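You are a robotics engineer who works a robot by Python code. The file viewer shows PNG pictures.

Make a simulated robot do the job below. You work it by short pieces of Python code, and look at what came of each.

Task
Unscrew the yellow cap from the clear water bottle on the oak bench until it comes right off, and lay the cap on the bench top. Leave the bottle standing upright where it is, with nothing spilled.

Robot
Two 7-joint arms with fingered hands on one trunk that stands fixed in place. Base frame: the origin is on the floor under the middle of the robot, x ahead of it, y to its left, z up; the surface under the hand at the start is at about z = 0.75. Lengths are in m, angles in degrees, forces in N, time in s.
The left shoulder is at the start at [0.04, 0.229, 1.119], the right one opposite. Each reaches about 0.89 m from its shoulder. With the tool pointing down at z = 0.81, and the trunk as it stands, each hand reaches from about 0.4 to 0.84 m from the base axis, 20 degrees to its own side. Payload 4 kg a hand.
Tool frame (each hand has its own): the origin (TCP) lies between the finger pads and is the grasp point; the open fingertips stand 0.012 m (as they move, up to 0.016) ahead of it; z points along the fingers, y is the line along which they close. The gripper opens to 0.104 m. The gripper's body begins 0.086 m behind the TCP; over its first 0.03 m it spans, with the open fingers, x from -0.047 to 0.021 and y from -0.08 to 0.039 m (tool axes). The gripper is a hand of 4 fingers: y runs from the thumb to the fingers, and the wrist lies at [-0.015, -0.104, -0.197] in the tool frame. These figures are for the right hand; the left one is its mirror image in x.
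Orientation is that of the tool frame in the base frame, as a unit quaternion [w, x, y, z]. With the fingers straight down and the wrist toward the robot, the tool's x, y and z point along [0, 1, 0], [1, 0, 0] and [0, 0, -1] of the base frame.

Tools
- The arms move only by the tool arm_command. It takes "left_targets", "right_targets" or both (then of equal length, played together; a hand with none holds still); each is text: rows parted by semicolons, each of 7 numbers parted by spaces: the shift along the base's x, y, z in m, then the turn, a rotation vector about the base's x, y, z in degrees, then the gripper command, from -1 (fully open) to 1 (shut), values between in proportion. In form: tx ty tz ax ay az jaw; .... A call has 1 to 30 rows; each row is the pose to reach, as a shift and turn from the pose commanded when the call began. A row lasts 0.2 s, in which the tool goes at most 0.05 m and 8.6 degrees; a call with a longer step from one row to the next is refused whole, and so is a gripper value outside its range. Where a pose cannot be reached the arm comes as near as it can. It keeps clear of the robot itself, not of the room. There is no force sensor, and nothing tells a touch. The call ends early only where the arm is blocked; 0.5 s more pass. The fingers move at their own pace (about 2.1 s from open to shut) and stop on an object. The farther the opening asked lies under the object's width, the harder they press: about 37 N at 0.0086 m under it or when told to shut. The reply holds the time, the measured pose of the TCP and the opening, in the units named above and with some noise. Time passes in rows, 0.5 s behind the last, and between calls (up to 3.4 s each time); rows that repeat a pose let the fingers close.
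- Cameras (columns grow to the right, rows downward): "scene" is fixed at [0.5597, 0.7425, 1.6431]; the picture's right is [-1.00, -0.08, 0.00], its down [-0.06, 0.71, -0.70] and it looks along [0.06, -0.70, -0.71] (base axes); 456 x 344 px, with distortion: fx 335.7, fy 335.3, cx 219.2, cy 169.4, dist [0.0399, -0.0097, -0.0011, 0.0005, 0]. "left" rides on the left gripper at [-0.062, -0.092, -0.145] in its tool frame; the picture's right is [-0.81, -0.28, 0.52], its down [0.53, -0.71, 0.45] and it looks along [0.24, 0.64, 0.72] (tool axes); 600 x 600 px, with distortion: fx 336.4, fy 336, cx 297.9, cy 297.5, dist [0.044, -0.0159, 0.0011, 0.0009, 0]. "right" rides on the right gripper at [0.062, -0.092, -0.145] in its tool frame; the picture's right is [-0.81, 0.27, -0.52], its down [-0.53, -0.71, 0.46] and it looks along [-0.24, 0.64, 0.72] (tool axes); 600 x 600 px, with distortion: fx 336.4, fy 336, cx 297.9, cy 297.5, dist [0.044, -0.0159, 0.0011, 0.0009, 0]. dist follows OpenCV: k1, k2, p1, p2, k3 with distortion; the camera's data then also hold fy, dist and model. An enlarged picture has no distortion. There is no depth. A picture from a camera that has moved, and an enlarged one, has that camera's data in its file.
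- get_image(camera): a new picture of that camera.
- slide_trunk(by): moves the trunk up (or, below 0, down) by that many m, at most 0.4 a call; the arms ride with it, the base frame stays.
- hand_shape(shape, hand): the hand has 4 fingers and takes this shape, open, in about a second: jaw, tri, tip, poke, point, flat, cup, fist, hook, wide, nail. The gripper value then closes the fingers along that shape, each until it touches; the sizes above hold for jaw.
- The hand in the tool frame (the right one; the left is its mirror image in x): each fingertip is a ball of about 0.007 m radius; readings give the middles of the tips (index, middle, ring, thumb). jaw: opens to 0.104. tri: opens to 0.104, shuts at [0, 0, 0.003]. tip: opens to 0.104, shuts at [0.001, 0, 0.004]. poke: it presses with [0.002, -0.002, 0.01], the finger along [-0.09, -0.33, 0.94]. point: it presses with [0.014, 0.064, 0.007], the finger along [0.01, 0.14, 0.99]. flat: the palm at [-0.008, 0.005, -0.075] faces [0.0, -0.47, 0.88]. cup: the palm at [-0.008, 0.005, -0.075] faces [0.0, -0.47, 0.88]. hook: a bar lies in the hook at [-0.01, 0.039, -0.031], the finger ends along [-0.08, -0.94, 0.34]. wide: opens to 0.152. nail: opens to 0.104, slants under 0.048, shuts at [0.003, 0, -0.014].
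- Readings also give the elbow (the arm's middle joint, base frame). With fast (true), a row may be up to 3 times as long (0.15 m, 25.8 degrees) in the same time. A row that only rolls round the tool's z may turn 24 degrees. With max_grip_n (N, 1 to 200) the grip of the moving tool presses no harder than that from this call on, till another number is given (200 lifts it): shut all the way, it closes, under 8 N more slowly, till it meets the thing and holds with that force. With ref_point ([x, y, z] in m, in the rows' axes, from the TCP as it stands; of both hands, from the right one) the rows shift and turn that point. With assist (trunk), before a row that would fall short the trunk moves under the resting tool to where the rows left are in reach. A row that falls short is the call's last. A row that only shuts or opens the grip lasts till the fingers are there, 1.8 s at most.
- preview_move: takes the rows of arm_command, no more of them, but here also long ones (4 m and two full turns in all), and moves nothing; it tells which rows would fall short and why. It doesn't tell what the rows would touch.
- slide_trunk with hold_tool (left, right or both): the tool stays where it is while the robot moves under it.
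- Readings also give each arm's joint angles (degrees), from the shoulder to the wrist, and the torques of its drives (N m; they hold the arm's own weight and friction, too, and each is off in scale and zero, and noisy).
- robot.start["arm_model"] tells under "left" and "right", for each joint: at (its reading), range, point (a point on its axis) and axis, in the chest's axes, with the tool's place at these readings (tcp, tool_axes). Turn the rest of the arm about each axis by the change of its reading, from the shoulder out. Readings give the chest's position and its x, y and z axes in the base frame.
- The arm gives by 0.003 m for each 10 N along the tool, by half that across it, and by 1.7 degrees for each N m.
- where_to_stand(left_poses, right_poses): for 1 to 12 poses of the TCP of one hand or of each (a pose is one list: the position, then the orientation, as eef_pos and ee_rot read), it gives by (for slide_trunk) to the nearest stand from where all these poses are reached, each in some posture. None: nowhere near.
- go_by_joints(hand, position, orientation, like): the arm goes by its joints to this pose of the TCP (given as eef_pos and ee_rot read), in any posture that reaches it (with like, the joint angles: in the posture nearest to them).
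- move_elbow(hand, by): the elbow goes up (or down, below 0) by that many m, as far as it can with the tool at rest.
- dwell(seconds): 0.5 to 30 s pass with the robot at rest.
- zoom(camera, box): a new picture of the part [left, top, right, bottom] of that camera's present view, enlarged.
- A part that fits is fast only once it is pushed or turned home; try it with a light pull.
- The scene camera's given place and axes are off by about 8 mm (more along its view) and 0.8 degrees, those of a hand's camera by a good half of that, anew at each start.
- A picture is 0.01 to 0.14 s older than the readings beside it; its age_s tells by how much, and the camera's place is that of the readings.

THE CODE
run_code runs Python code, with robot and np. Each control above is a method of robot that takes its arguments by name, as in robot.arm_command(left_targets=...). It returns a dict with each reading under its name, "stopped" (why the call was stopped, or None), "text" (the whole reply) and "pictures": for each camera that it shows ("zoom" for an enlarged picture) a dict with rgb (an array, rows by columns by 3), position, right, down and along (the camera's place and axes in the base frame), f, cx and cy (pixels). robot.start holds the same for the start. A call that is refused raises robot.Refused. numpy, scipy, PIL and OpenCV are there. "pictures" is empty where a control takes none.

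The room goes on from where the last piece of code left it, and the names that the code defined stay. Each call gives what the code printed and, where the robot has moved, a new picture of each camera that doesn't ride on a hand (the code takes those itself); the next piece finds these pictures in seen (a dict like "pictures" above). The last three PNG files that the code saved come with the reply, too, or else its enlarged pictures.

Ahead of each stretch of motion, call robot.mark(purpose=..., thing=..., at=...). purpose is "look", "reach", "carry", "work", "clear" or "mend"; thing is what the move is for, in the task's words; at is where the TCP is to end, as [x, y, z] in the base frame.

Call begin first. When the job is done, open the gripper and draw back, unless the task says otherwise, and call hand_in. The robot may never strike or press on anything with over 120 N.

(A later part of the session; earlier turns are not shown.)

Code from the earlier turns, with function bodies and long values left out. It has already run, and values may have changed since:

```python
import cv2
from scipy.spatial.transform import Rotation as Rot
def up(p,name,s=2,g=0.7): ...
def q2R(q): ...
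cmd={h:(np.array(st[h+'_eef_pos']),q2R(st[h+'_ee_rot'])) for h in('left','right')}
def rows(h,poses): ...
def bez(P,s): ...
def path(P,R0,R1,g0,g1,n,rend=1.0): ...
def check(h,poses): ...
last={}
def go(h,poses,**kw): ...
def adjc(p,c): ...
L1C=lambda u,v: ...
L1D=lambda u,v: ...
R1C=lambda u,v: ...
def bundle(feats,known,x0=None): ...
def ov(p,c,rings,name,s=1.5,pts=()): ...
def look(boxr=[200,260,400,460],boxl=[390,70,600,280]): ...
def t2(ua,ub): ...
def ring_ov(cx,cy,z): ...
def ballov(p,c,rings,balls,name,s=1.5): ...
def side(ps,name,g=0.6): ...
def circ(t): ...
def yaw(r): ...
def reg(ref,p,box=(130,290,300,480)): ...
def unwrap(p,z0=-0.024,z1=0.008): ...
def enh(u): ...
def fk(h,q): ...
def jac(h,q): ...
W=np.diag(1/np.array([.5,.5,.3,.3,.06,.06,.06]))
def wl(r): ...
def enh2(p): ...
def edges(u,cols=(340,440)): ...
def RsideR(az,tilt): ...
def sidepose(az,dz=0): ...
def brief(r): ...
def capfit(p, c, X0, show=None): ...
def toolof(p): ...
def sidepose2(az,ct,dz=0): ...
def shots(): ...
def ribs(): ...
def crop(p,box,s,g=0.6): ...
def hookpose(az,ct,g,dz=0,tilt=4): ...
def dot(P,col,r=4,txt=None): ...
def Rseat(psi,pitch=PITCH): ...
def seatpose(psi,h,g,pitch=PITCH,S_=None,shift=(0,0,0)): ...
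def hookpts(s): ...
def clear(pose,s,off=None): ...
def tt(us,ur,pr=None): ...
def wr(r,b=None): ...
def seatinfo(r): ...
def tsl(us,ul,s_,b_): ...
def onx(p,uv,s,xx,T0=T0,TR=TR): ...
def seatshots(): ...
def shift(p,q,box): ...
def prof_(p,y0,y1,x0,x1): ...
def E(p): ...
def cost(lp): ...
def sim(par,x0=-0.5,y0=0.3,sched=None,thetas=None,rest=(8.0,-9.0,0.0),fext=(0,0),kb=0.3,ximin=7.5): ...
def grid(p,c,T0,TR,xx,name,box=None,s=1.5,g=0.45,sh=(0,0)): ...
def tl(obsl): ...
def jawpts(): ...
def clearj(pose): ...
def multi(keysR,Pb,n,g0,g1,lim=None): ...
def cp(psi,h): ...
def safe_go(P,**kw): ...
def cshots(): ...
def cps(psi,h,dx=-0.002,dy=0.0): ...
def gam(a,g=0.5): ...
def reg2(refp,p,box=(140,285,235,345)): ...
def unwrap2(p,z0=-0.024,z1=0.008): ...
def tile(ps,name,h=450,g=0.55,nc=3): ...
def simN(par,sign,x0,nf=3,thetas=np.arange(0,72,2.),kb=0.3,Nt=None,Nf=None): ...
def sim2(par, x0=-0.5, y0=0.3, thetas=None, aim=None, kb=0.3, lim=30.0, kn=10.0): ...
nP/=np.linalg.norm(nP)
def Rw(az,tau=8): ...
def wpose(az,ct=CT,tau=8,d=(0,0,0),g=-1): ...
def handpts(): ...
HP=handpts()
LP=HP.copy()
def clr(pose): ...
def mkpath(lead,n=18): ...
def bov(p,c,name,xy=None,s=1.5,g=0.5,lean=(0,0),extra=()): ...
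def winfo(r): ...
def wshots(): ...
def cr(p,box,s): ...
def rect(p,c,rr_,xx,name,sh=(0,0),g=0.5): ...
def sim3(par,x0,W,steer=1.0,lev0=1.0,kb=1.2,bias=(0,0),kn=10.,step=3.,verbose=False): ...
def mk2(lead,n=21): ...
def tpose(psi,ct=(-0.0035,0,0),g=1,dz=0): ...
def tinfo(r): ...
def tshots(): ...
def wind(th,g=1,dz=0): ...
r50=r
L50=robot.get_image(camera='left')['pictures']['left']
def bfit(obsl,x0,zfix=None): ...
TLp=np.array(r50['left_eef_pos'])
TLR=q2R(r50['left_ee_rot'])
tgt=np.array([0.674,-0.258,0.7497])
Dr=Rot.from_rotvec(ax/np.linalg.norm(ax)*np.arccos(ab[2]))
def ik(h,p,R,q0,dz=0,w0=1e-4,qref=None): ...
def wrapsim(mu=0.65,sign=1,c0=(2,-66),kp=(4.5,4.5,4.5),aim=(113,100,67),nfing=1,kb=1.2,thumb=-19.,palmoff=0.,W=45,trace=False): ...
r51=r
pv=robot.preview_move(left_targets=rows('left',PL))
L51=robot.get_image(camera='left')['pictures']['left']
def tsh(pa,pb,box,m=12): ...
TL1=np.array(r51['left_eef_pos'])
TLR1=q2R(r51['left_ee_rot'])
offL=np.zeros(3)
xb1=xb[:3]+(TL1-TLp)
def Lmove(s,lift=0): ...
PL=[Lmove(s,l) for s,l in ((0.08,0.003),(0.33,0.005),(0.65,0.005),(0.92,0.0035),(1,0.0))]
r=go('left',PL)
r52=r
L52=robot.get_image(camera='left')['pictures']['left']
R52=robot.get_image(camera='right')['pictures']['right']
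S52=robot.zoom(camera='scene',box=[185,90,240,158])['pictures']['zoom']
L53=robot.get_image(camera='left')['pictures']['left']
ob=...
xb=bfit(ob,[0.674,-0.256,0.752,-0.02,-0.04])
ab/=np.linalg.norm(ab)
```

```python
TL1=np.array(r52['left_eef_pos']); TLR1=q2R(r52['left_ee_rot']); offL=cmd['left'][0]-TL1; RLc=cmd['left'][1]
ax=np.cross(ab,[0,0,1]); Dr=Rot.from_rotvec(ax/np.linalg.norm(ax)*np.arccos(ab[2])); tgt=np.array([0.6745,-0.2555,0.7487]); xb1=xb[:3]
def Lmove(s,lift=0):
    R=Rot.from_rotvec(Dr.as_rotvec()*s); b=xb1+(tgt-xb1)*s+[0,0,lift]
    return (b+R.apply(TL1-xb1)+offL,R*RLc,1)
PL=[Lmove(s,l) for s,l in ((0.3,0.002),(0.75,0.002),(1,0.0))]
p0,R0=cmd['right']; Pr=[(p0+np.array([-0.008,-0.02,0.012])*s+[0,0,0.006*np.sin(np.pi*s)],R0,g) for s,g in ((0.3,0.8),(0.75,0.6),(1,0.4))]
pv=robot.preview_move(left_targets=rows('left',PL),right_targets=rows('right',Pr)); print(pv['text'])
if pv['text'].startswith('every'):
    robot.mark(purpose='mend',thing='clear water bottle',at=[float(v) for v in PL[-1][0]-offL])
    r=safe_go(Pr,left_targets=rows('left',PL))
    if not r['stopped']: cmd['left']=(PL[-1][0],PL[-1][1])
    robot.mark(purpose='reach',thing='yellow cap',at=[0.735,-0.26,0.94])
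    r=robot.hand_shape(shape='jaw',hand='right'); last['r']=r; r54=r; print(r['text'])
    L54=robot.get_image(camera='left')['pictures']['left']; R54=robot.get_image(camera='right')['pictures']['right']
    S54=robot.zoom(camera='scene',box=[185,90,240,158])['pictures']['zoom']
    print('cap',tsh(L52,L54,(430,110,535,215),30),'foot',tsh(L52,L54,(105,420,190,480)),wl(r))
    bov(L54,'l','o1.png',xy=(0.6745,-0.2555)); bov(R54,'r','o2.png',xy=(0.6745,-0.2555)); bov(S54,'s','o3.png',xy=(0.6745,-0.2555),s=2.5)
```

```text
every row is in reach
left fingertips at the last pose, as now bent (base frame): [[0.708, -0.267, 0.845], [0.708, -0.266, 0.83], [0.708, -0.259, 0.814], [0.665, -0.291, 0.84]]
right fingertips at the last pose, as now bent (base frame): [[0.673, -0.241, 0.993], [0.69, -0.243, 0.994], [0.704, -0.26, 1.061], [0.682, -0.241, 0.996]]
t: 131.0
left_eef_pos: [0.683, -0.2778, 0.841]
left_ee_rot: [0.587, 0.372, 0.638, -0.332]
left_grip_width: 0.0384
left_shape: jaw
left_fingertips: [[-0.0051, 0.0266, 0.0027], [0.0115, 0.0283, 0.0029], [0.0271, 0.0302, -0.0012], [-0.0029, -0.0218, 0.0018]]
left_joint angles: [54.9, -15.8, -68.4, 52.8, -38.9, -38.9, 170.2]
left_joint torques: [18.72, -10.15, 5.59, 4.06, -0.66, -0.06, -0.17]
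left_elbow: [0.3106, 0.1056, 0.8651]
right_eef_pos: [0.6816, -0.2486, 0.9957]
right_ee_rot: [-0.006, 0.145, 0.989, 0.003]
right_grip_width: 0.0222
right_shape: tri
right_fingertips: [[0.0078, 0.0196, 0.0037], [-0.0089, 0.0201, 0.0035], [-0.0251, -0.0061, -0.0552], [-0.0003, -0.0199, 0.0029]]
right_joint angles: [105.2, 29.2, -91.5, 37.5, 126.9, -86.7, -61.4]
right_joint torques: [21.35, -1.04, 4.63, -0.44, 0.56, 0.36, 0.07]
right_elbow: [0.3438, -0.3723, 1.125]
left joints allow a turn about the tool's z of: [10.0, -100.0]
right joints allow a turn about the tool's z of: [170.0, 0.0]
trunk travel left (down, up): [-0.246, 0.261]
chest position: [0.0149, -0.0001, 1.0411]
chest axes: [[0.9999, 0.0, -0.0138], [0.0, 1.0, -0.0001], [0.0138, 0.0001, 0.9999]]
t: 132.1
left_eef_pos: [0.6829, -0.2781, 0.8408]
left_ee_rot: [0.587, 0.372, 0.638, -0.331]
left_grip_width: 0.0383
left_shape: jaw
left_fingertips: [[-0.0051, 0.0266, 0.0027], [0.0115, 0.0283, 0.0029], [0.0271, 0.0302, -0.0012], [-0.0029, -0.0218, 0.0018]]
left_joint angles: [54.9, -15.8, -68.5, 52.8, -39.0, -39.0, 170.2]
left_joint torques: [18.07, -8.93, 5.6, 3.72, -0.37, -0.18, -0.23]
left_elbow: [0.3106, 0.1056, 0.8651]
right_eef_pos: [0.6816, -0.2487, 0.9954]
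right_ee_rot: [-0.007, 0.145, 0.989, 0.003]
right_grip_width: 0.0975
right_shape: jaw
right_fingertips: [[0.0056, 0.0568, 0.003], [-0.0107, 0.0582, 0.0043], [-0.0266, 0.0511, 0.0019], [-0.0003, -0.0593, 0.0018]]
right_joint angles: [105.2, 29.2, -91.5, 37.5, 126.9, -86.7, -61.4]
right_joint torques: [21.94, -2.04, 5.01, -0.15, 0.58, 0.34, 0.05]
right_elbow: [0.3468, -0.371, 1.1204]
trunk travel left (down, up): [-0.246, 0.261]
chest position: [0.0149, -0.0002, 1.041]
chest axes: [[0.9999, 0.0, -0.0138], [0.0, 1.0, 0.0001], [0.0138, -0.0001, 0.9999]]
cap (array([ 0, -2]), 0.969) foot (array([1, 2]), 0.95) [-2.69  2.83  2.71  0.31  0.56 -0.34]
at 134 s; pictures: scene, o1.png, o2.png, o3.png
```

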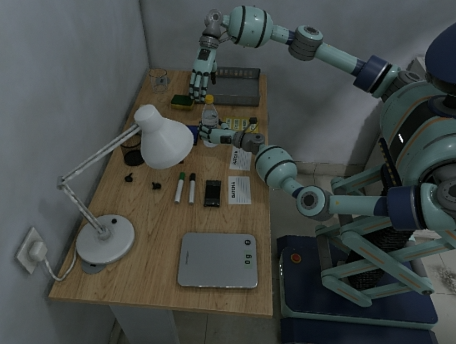

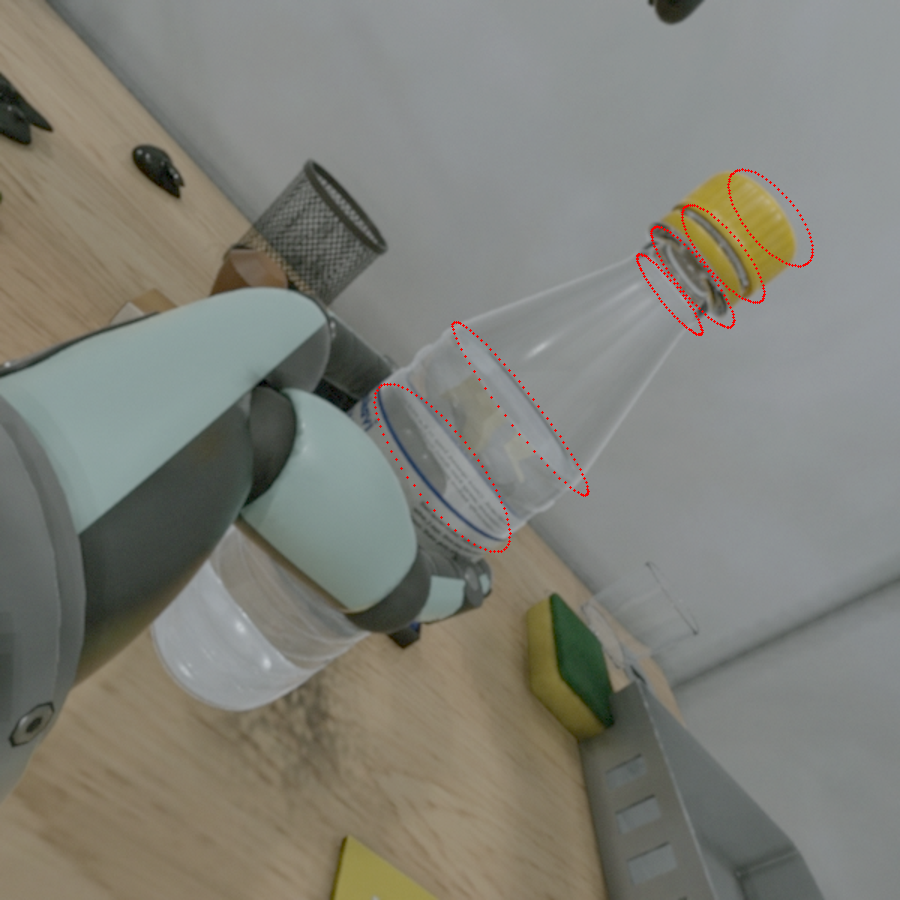

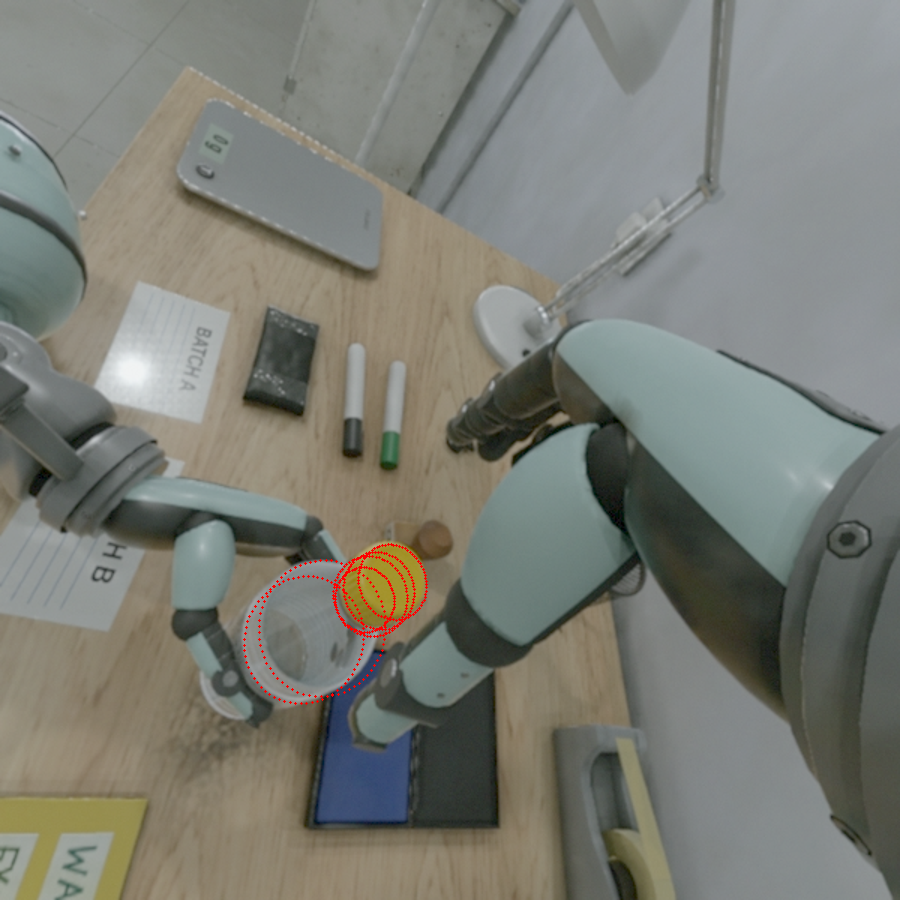

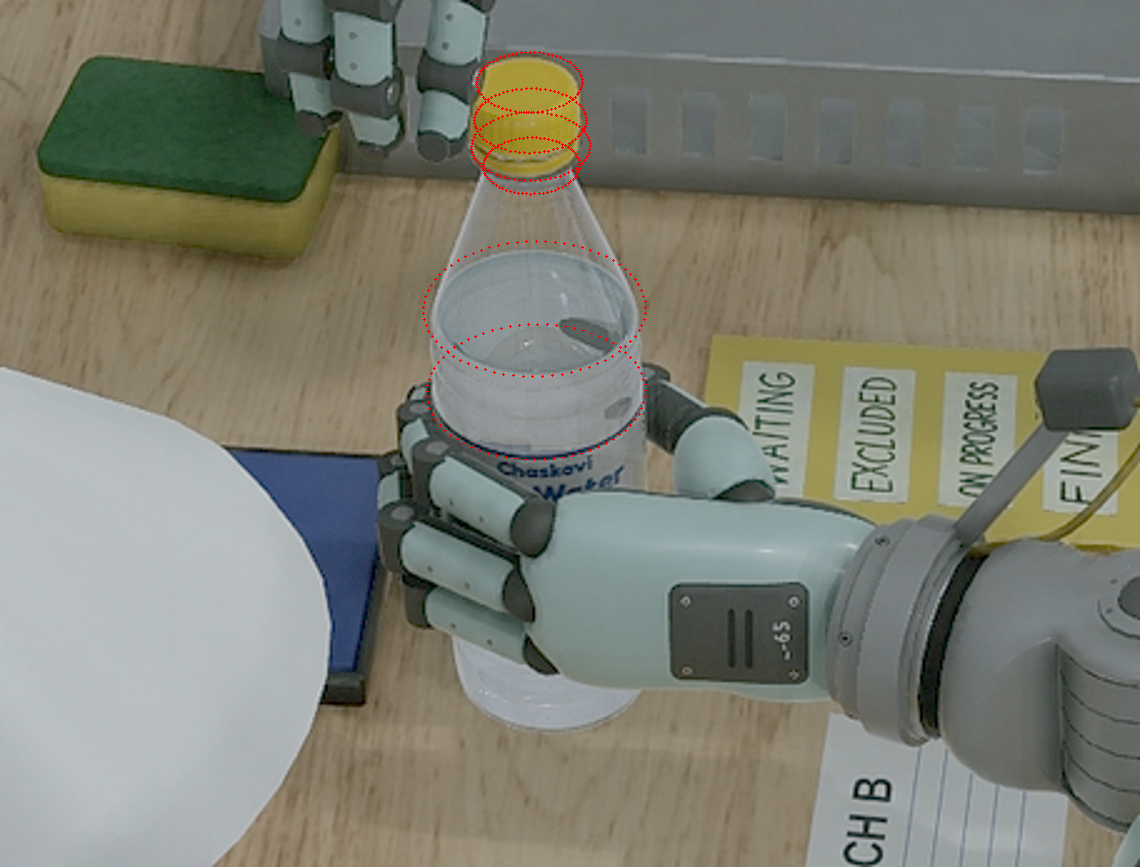

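```python
TLp=np.array(r54['left_eef_pos']); TLR=q2R(r54['left_ee_rot']); LW=TLp+TLR.apply(LP[:,:3])
HP[(HP[:,3]==0.014),:3]-=0.006*nP
offH=cmd['right'][0]-np.array(r54['right_eef_pos']); print(offH)
capA=np.array([0.675,-0.255,0.9622]); TAU=6; AZW=-8
CT=np.array([-0.0175,0.003,-0.066])
R0_=cmd['right'][1]; R1_=Rw(AZW,TAU); cA=R0_.inv().apply(capA+offH-cmd['right'][0]); print(cA)
rv=(R1_*R0_.inv()).as_rotvec(); print(np.degrees(np.linalg.norm(rv)))
def mk3(lead,n=15):
    ss=np.arange(1,n+1)/n; ss=ss-np.sin(2*np.pi*ss)/(2*np.pi)*0.25
    ctrl=np.array([cA,[0.0,0.0,0.02],[-0.012,0.002,-0.02],CT+[0,-0.001,0.012]]); P=[]
    for s in ss:
        R=Rot.from_euler('z',lead*np.sin(np.pi*s),degrees=True)*Rot.from_rotvec(rv*s)*R0_; P.append((capA+offH-R.apply(bez(ctrl,s)),R,-1))
    return P
P=mk3(0); print(check('right',P),[clr(p)[::2] for p in P])
Pw=[wpose(a,CT,TAU) for a in (AZW,5,18,30,42,48)]; print([clr(p) for p in Pw])
pv=robot.preview_move(right_targets=rows('right',P+Pw)); print(pv['text']); Pgo=P
```

```text
[0.0004 0.0017 0.0001]
[ 0.00402456 -0.00805921  0.03323164]
85.69648429087961
(np.float64(0.0092), np.float64(7.13)) [(0.0362, 0.116), (0.0357, 0.112), (0.035, 0.108), (0.0344, 0.103), (0.0342, 0.096), (0.0342, 0.088), (0.0321, 0.08), (0.0309, 0.073), (0.0269, 0.068), (0.0232, 0.064), (0.0192, 0.059), (0.0156, 0.057), (0.013, 0.058), (0.0108, 0.055), (0.009, 0.049)]
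[(-0.0006, [-0.015, 0.014, -0.093], 0.04), (-0.0006, [-0.015, 0.014, -0.093], 0.037), (-0.0006, [-0.015, 0.014, -0.093], 0.04), (-0.0006, [-0.015, 0.014, -0.093], 0.047), (-0.0006, [-0.015, 0.014, -0.093], 0.057), (-0.0006, [-0.015, 0.014, -0.093], 0.06)]
every row is in reach
right fingertips at the last pose, as now bent (base frame): [[0.678, -0.167, 0.935], [0.678, -0.165, 0.952], [0.678, -0.167, 0.969], [0.764, -0.246, 0.935]]
at 136 s; pictures: scene
```

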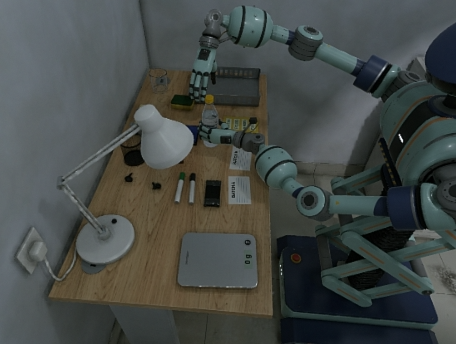

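```python
robot.mark(purpose='reach',thing='yellow cap',at=[float(v) for v in wpose(AZW,CT,TAU)[0]-offH])
r=safe_go(Pgo); r55=r
T0=np.array(r['right_eef_pos']); TR=q2R(r['right_ee_rot'])
print('cmd-meas',np.round(cmd['right'][0]-T0,4),'rot err',np.round(np.degrees((TR*cmd['right'][1].inv()).as_rotvec()),2))
print('cap in tool',np.round(TR.inv().apply(capA-T0),4))
a55=robot.zoom(camera='right',box=[200,200,500,500])['pictures']['zoom']; b55=robot.zoom(camera='left',box=[330,20,600,290])['pictures']['zoom']; s55=robot.zoom(camera='scene',box=[180,80,240,127])['pictures']['zoom']
tw=T0+TR.apply(np.array(r['right_fingertips']))
bov(a55,'r','o1.png',extra=tw); bov(b55,'l','o2.png',extra=tw); bov(s55,'s','o3.png',s=2.5,extra=tw)
```

```text
t: 140.2
left_eef_pos: [0.6828, -0.2772, 0.8395]
left_ee_rot: [0.586, 0.371, 0.639, -0.332]
left_grip_width: 0.0383
left_shape: jaw
left_fingertips: [[-0.0069, 0.0255, 0.0031], [0.012, 0.0285, 0.0038], [0.0271, 0.0302, -0.0012], [-0.0007, -0.0219, 0.0021]]
left_joint angles: [55.1, -15.6, -68.3, 53.5, -37.9, -39.4, 169.3]
left_joint torques: [19.53, -9.55, 5.99, 4.14, -0.76, -0.16, -0.27]
left_elbow: [0.3109, 0.1062, 0.861]
right_eef_pos: [0.726, -0.2623, 0.9388]
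right_ee_rot: [0.676, 0.07, 0.733, -0.027]
right_grip_width: 0.0979
right_shape: jaw
right_fingertips: [[0.0064, 0.0566, 0.0044], [-0.0101, 0.0591, 0.0051], [-0.027, 0.0593, 0.001], [-0.0006, -0.0601, 0.0019]]
right_joint angles: [64.4, 57.6, -65.7, 97.6, 22.3, -9.1, -30.5]
right_joint torques: [15.48, 5.46, 8.46, 1.66, -0.14, 0.54, 0.11]
right_elbow: [0.234, -0.5068, 0.9616]
right joints allow a turn about the tool's z of: [60.0, -190.0]
trunk travel left (down, up): [-0.246, 0.261]
chest position: [0.0142, 0.0001, 1.0351]
chest axes: [[0.9999, 0.0, -0.0138], [0.0, 1.0, 0.0001], [0.0138, -0.0001, 0.9999]]
cmd-meas [0.0009 0.0007 0.001 ] rot err [ 0.27 -0.48  0.1 ]
cap in tool [-0.0189  0.0014 -0.0533]
at 142 s; pictures: scene, o1.png, o2.png, o3.png
```

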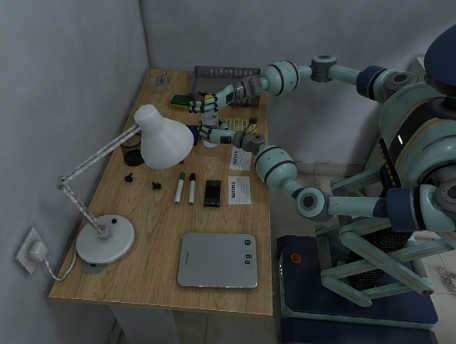

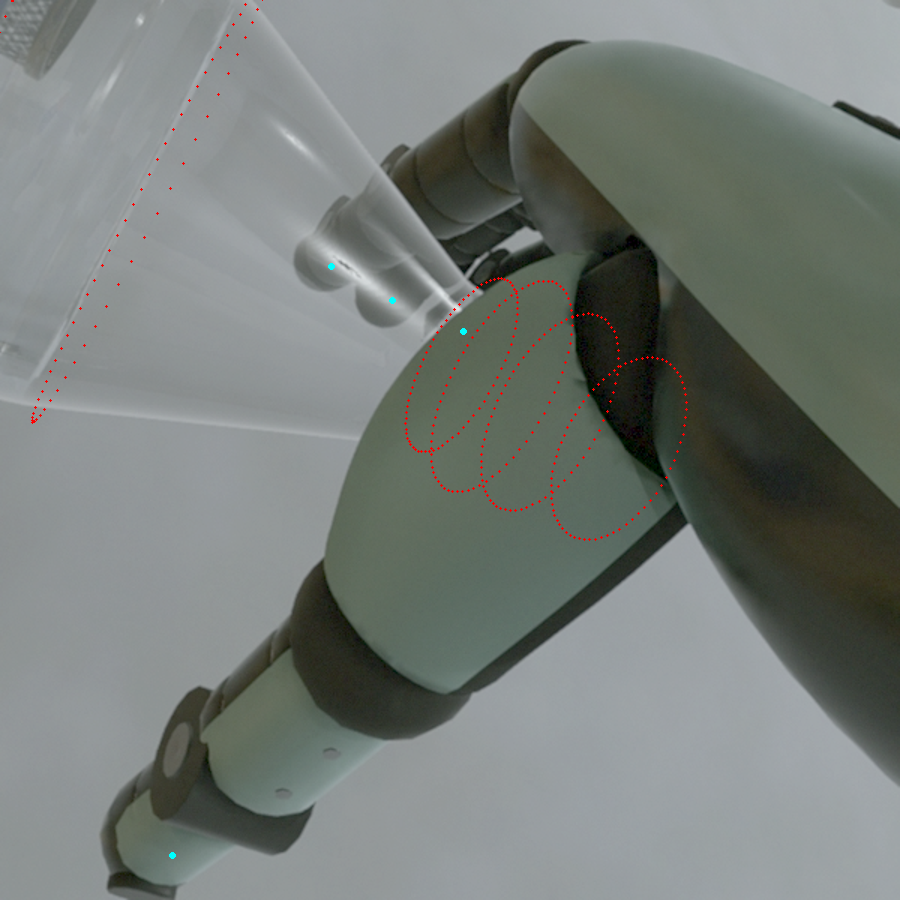

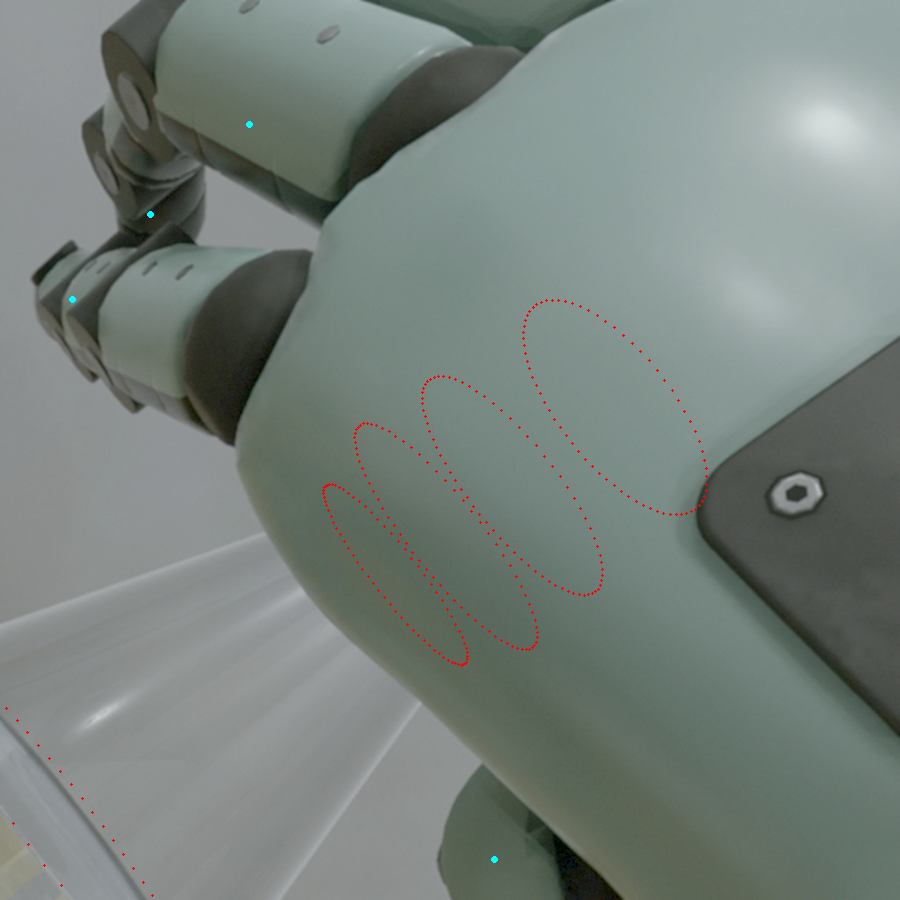

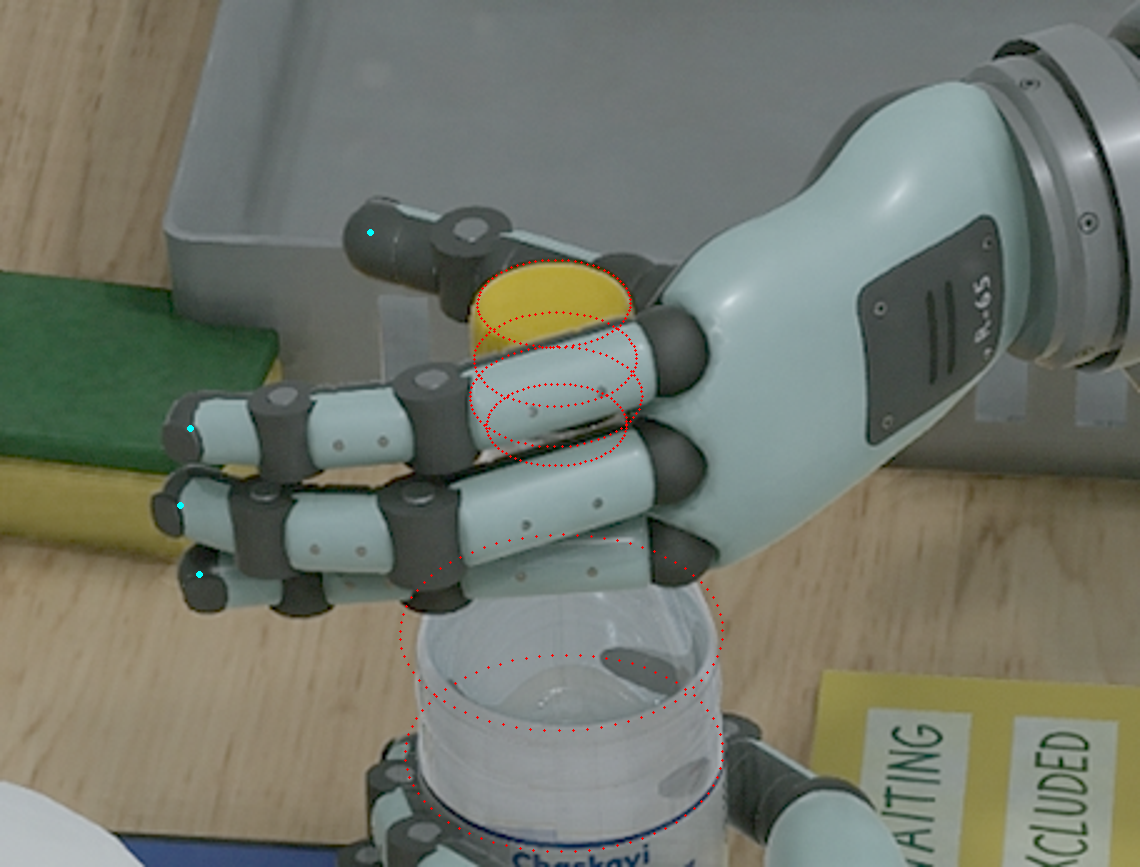

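```python
offH=cmd['right'][0]-T0; capA=np.array([0.6762,-0.255,0.9624])
e=wpose(AZW,CT,TAU); p0,R0=cmd['right']; print(np.round(e[0]-p0,4))
r=safe_go([(p0+(e[0]-p0)*s,e[1],-1) for s in (0.55,1.0)]); r56=r
base_l=np.array(r['left_joint torques'])
def wl2(r):
    J=jac('left',r['left_joint angles']); return np.round(np.linalg.lstsq(W@J.T,W@(np.array(r['left_joint torques'])-base_l),rcond=None)[0],2)
def winfo(r):
    T0=np.array(r['right_eef_pos']); TR=q2R(r['right_ee_rot'])
    print('cmd-meas-off',np.round(cmd['right'][0]-T0-offH,4),'rot err',np.round(np.degrees((TR*cmd['right'][1].inv()).as_rotvec()),2),'cap pt',np.round(T0+TR.apply(CT),4))
    print('dtq',np.round(np.array(r['right_joint torques'])-np.array(r56['right_joint torques']),2),'left wrench',wl2(r),'left rot',np.round(np.degrees((q2R(r['left_ee_rot'])*q2R(r56['left_ee_rot']).inv()).as_rotvec()),2))
winfo(r)
a56=robot.zoom(camera='right',box=[200,200,500,500])['pictures']['zoom']
r=robot.hand_shape(shape='tip',hand='right'); print(r['right_fingertips']); winfo(r)
p0,R0=cmd['right']
r=safe_go([(p0,R0,1)]*5); r57=r; winfo(r)
def wshots():
    a=robot.zoom(camera='right',box=[200,200,500,500])['pictures']['zoom']; b=robot.get_image(camera='left')['pictures']['left']; s=robot.zoom(camera='scene',box=[180,80,250,133])['pictures']['zoom']
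    up(a,'o1.png',1.5,0.5); up(b,'o2.png',1.5,0.5); up(s,'o3.png',2,0.55); return a,b,s
a57,b57,s57=wshots()
```

```text
[ 0.0134 -0.0036 -0.    ]
t: 144.8
left_eef_pos: [0.6843, -0.2767, 0.8401]
left_ee_rot: [0.585, 0.372, 0.639, -0.332]
left_grip_width: 0.0383
left_shape: jaw
left_fingertips: [[-0.0061, 0.0255, 0.0021], [0.0109, 0.0282, 0.0033], [0.0271, 0.0302, -0.0012], [-0.0022, -0.0219, 0.0017]]
left_joint angles: [55.2, -15.7, -68.3, 53.4, -37.8, -39.2, 169.2]
left_joint torques: [19.09, -10.02, 5.64, 4.81, -0.55, 0.12, -0.26]
left_elbow: [0.3106, 0.1094, 0.8614]
right_eef_pos: [0.7386, -0.2652, 0.9398]
right_ee_rot: [0.676, 0.069, 0.733, -0.027]
right_grip_width: 0.0979
right_shape: jaw
right_fingertips: [[0.0064, 0.0566, 0.0044], [-0.0101, 0.0591, 0.0051], [-0.027, 0.0593, 0.001], [-0.0006, -0.0601, 0.0019]]
right_joint angles: [67.1, 56.3, -68.5, 94.1, 23.6, -7.2, -30.9]
right_joint torques: [17.05, 4.48, 8.23, 1.42, -0.14, 0.36, 0.12]
right_elbow: [0.2425, -0.4996, 0.9645]
right joints allow a turn about the tool's z of: [80.0, -190.0]
trunk travel left (down, up): [-0.241, 0.266]
chest position: [0.0143, 0.0002, 1.0351]
chest axes: [[0.9999, 0.0, -0.0139], [0.0, 1.0, 0.0001], [0.0139, -0.0001, 0.9999]]
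cmd-meas-off [ 0.0008 -0.0007 -0.001 ] rot err [ 0.19 -0.48  0.18] cap pt [ 0.6752 -0.2546  0.9629]
dtq [0. 0. 0. 0. 0. 0. 0.] left wrench [0. 0. 0. 0. 0. 0.] left rot [0. 0. 0.]
[[0.0003, 0.0576, 0.0016], [-0.0097, -0.0044, -0.0446], [-0.025, -0.0066, -0.0505], [-0.0006, -0.0601, 0.0019]]
cmd-meas-off [ 0.0006 -0.0005 -0.0008] rot err [ 0.19 -0.48  0.18] cap pt [ 0.6754 -0.2548  0.9627]
dtq [-0.39 -0.18 -0.6  -0.47  0.16  0.1  -0.02] left wrench [ 2.58 -2.12 -1.37 -0.44 -0.61  0.59] left rot [-0.01  0.   -0.14]
t: 151.1
left_eef_pos: [0.6817, -0.2776, 0.8398]
left_ee_rot: [0.586, 0.374, 0.638, -0.331]
left_grip_width: 0.0383
left_shape: jaw
left_fingertips: [[-0.0057, 0.0263, 0.0019], [0.0109, 0.0282, 0.0033], [0.0271, 0.0302, -0.0012], [-0.0006, -0.0218, 0.0015]]
left_joint angles: [55.1, -15.6, -68.4, 53.6, -38.1, -39.4, 169.2]
left_joint torques: [19.43, -7.2, 6.7, 3.15, -0.4, -0.57, -0.09]
left_elbow: [0.3117, 0.1089, 0.8595]
right_eef_pos: [0.7385, -0.2664, 0.9398]
right_ee_rot: [0.677, 0.069, 0.732, -0.028]
right_grip_width: 0.0
right_shape: tip
right_fingertips: [[0.0059, -0.0221, -0.0078], [-0.0085, -0.0017, -0.046], [-0.0253, -0.0093, -0.0559], [-0.0036, 0.0129, -0.0067]]
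right_joint angles: [67.0, 56.2, -68.3, 93.8, 23.3, -7.1, -31.0]
right_joint torques: [16.52, 4.34, 8.27, 1.57, 0.0, 0.62, 0.15]
right_elbow: [0.2456, -0.5012, 0.9634]
right joints allow a turn about the tool's z of: [80.0, -190.0]
trunk travel left (down, up): [-0.241, 0.266]
chest position: [0.0142, 0.0001, 1.0351]
chest axes: [[0.9999, 0.0, -0.0138], [0.0, 1.0, 0.0002], [0.0138, -0.0002, 0.9999]]
cmd-meas-off [ 0.0009  0.0005 -0.001 ] rot err [ 0.1  -0.63  0.1 ] cap pt [ 0.675  -0.2557  0.9628]
dtq [-0.53 -0.14  0.04  0.15  0.14  0.26  0.03] left wrench [ 4.16  1.57 -0.86 -0.19 -0.03 -0.1 ] left rot [ 0.13 -0.26 -0.08]
at 151 s; pictures: scene, o1.png, o2.png, o3.png
```

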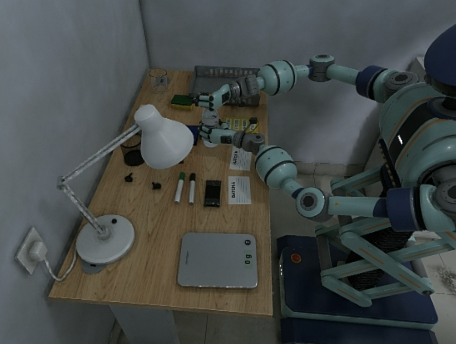

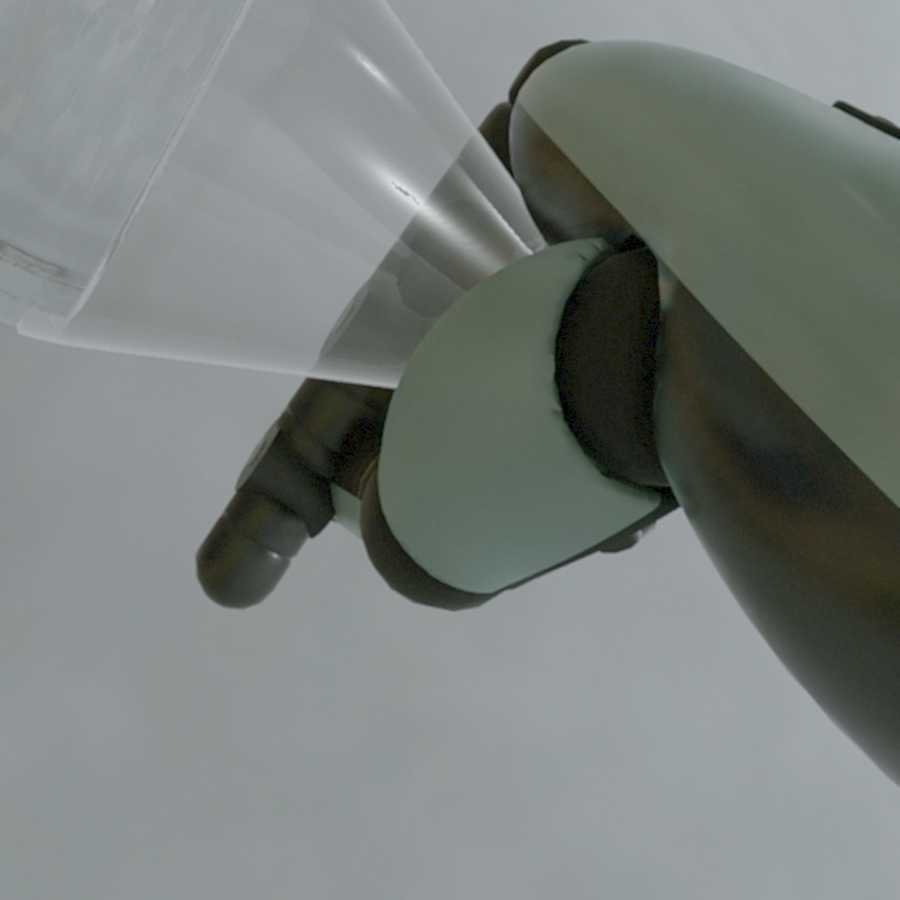

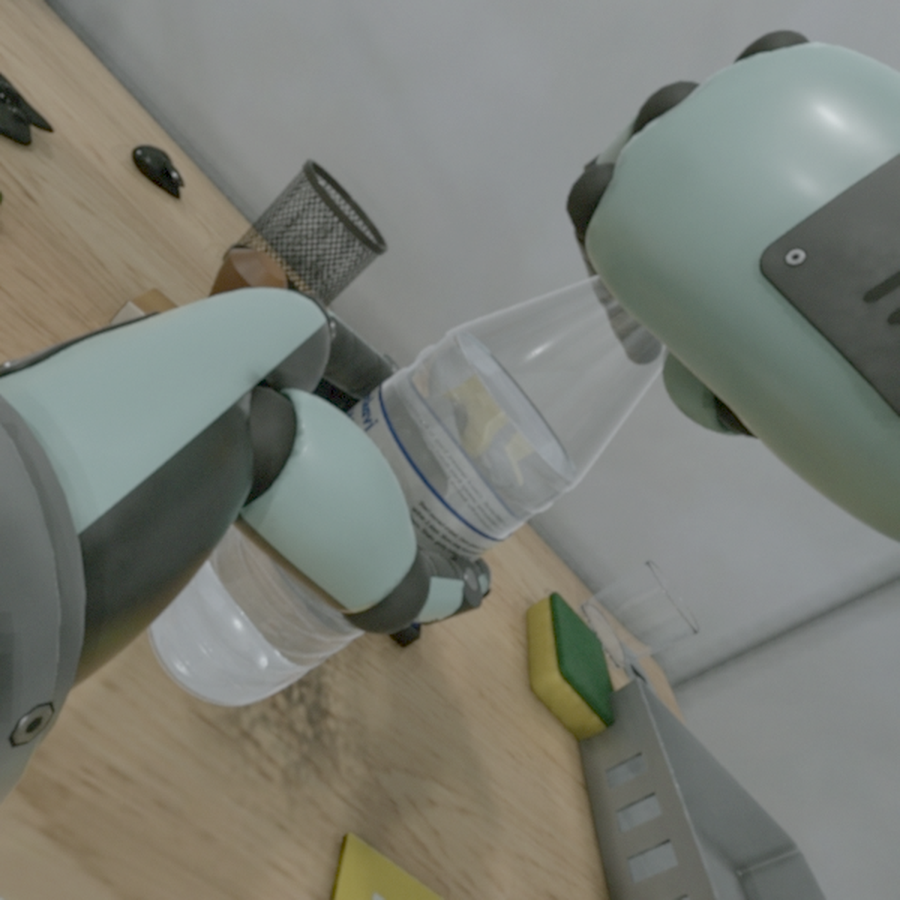

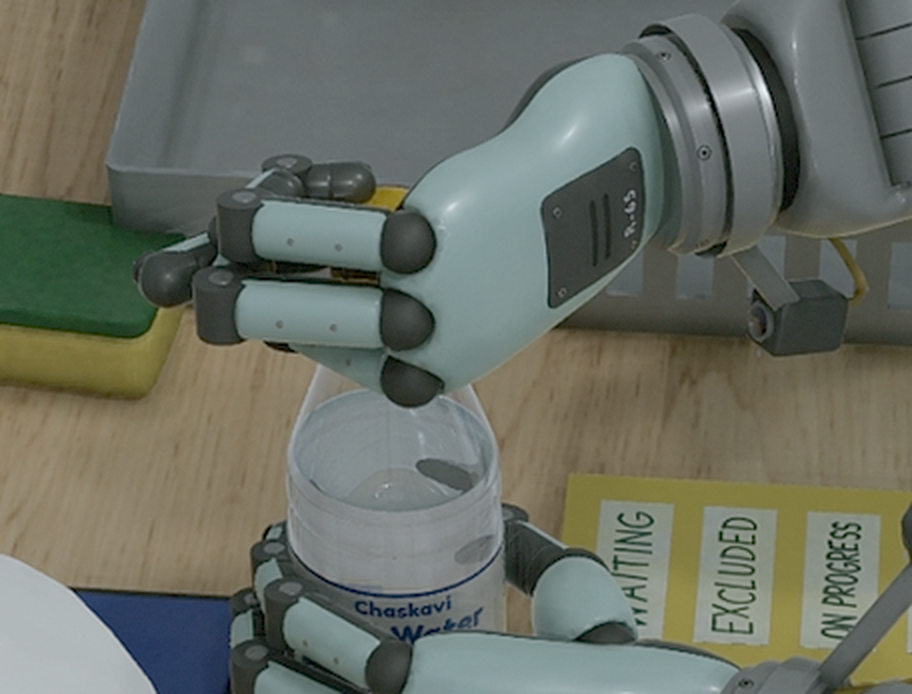

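```python
P=[wpose(a,CT+np.array([0,0.001,-0.002])*min(1,(a-AZW)/15),TAU,g=1) for a in (-3,4,11.5,19,27,35,42)]
print(check('right',P))
robot.mark(purpose='work',thing='yellow cap',at=[float(v) for v in (P[-1][0]-offH)])
r=safe_go(P); r58=r; winfo(r)
a58,b58,s58=wshots()
print('label',tsh(b57,b58,(280,290,330,365),20),'foot',tsh(b57,b58,(105,420,190,470),20))
```

```text
(np.float64(0.0092), np.float64(8.0))
t: 153.3
left_eef_pos: [0.6834, -0.2789, 0.8411]
left_ee_rot: [0.588, 0.363, 0.643, -0.33]
left_grip_width: 0.036
left_shape: jaw
left_fingertips: [[-0.0056, 0.0249, 0.0021], [0.0112, 0.0199, 0.001], [0.0266, 0.0265, 0.0004], [-0.0016, -0.015, 0.0001]]
left_joint angles: [55.1, -16.6, -68.0, 52.6, -38.2, -40.3, 169.7]
left_joint torques: [19.38, -6.34, 6.56, 3.86, -1.03, -0.59, -0.49]
left_elbow: [0.3128, 0.1024, 0.8631]
right_eef_pos: [0.7274, -0.2114, 0.9411]
right_ee_rot: [0.626, -0.24, 0.695, 0.26]
right_grip_width: 0.0
right_shape: tip
right_fingertips: [[0.0063, -0.0206, -0.0084], [-0.009, 0.0008, -0.046], [-0.0251, -0.011, -0.0623], [-0.0033, 0.0166, -0.0092]]
right_joint angles: [91.2, 39.2, -108.1, 46.7, 15.0, 72.5, -7.2]
right_joint torques: [18.77, 1.71, 3.39, -2.16, -0.24, 0.45, 0.27]
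right_elbow: [0.3268, -0.4252, 1.0351]
right joints allow a turn about the tool's z of: [170.0, -110.0]
trunk travel left (down, up): [-0.241, 0.266]
chest position: [0.0142, 0.0002, 1.0352]
chest axes: [[0.9999, 0.0, -0.0138], [0.0, 1.0, 0.0], [0.0138, 0.0, 0.9999]]
cmd-meas-off [-0.0001 -0.0016 -0.0026] rot err [ 0.92 -0.03 -0.58] cap pt [ 0.678  -0.2527  0.964 ]
dtq [ 1.72 -2.77 -4.84 -3.58 -0.1   0.09  0.15] left wrench [-1.82  8.17  0.73  0.2  -0.31 -0.61] left rot [-0.43  0.31  1.08]
label (array([-3, -5]), 0.7) foot (array([-20,   3]), 0.573)
at 153 s; pictures: scene, o1.png, o2.png, o3.png
```

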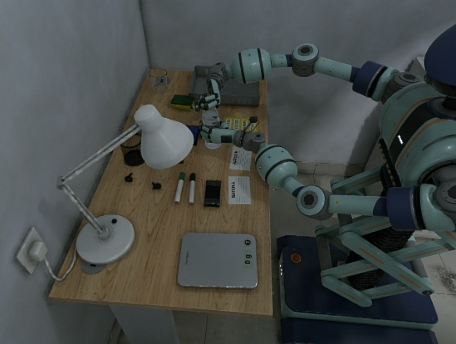

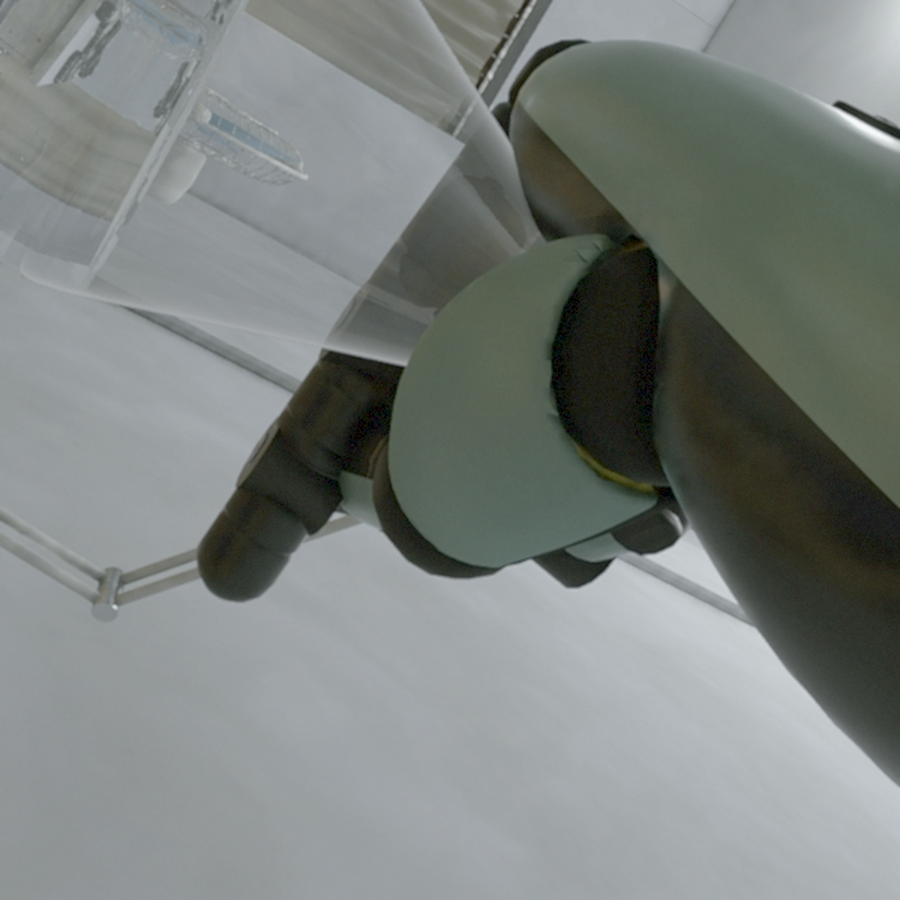

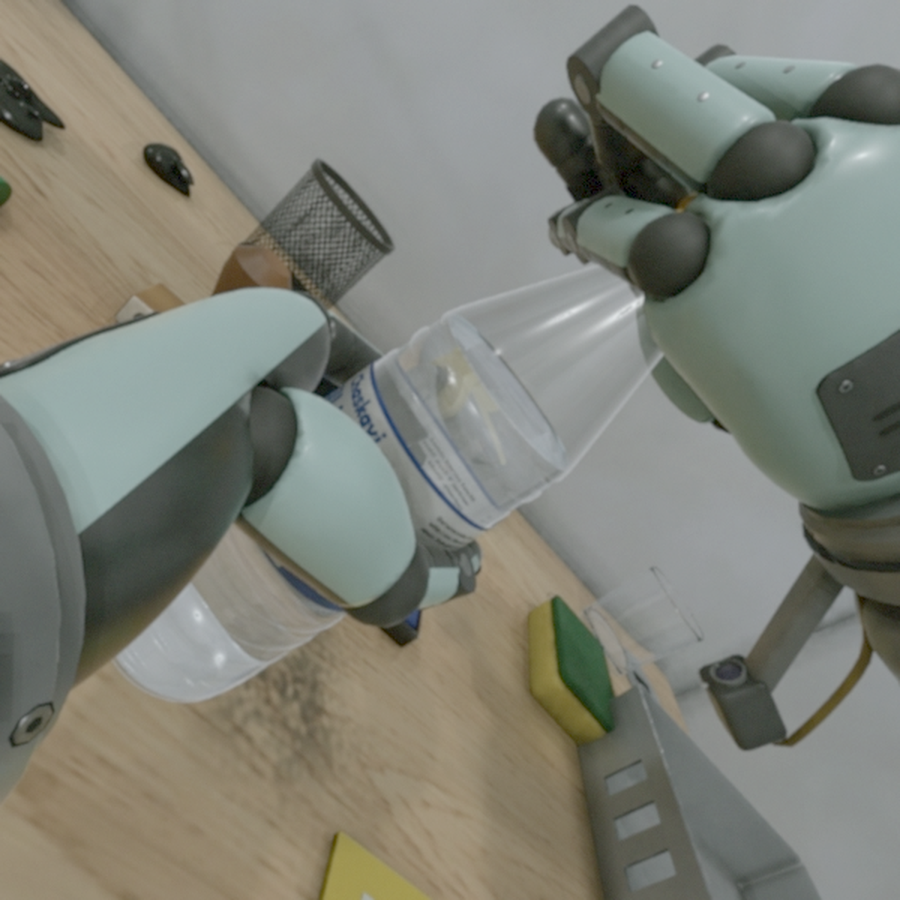

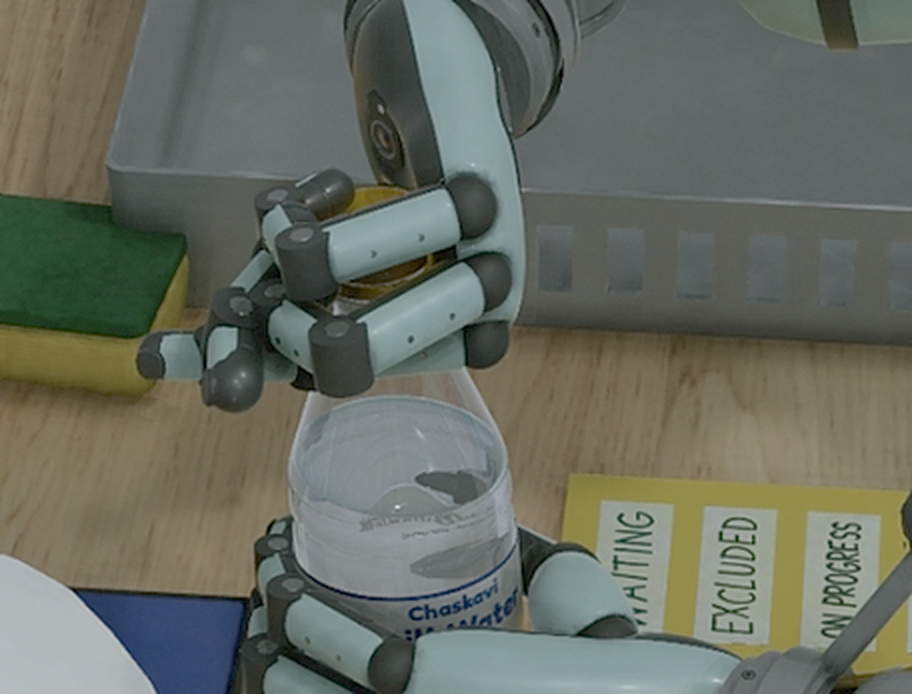

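```python
zs_=[robot.zoom(camera='scene',box=[200,92,220,107])['pictures']['zoom'] for _ in range(3)]
z58=dict(zs_[0],rgb=np.mean([z['rgb'] for z in zs_],0).astype(np.uint8)); up(z58,'o1.png',2,0.5)
S58=robot.zoom(camera='scene',box=[185,90,240,158])['pictures']['zoom']; bov(S58,'s','o2.png',xy=(0.675,-0.255),s=2.5)
R58=robot.get_image(camera='right')['pictures']['right']; bov(R58,'r','o3.png',xy=(0.675,-0.255))
```

```text
at 153 s; pictures: o1.png, o2.png, o3.png
```

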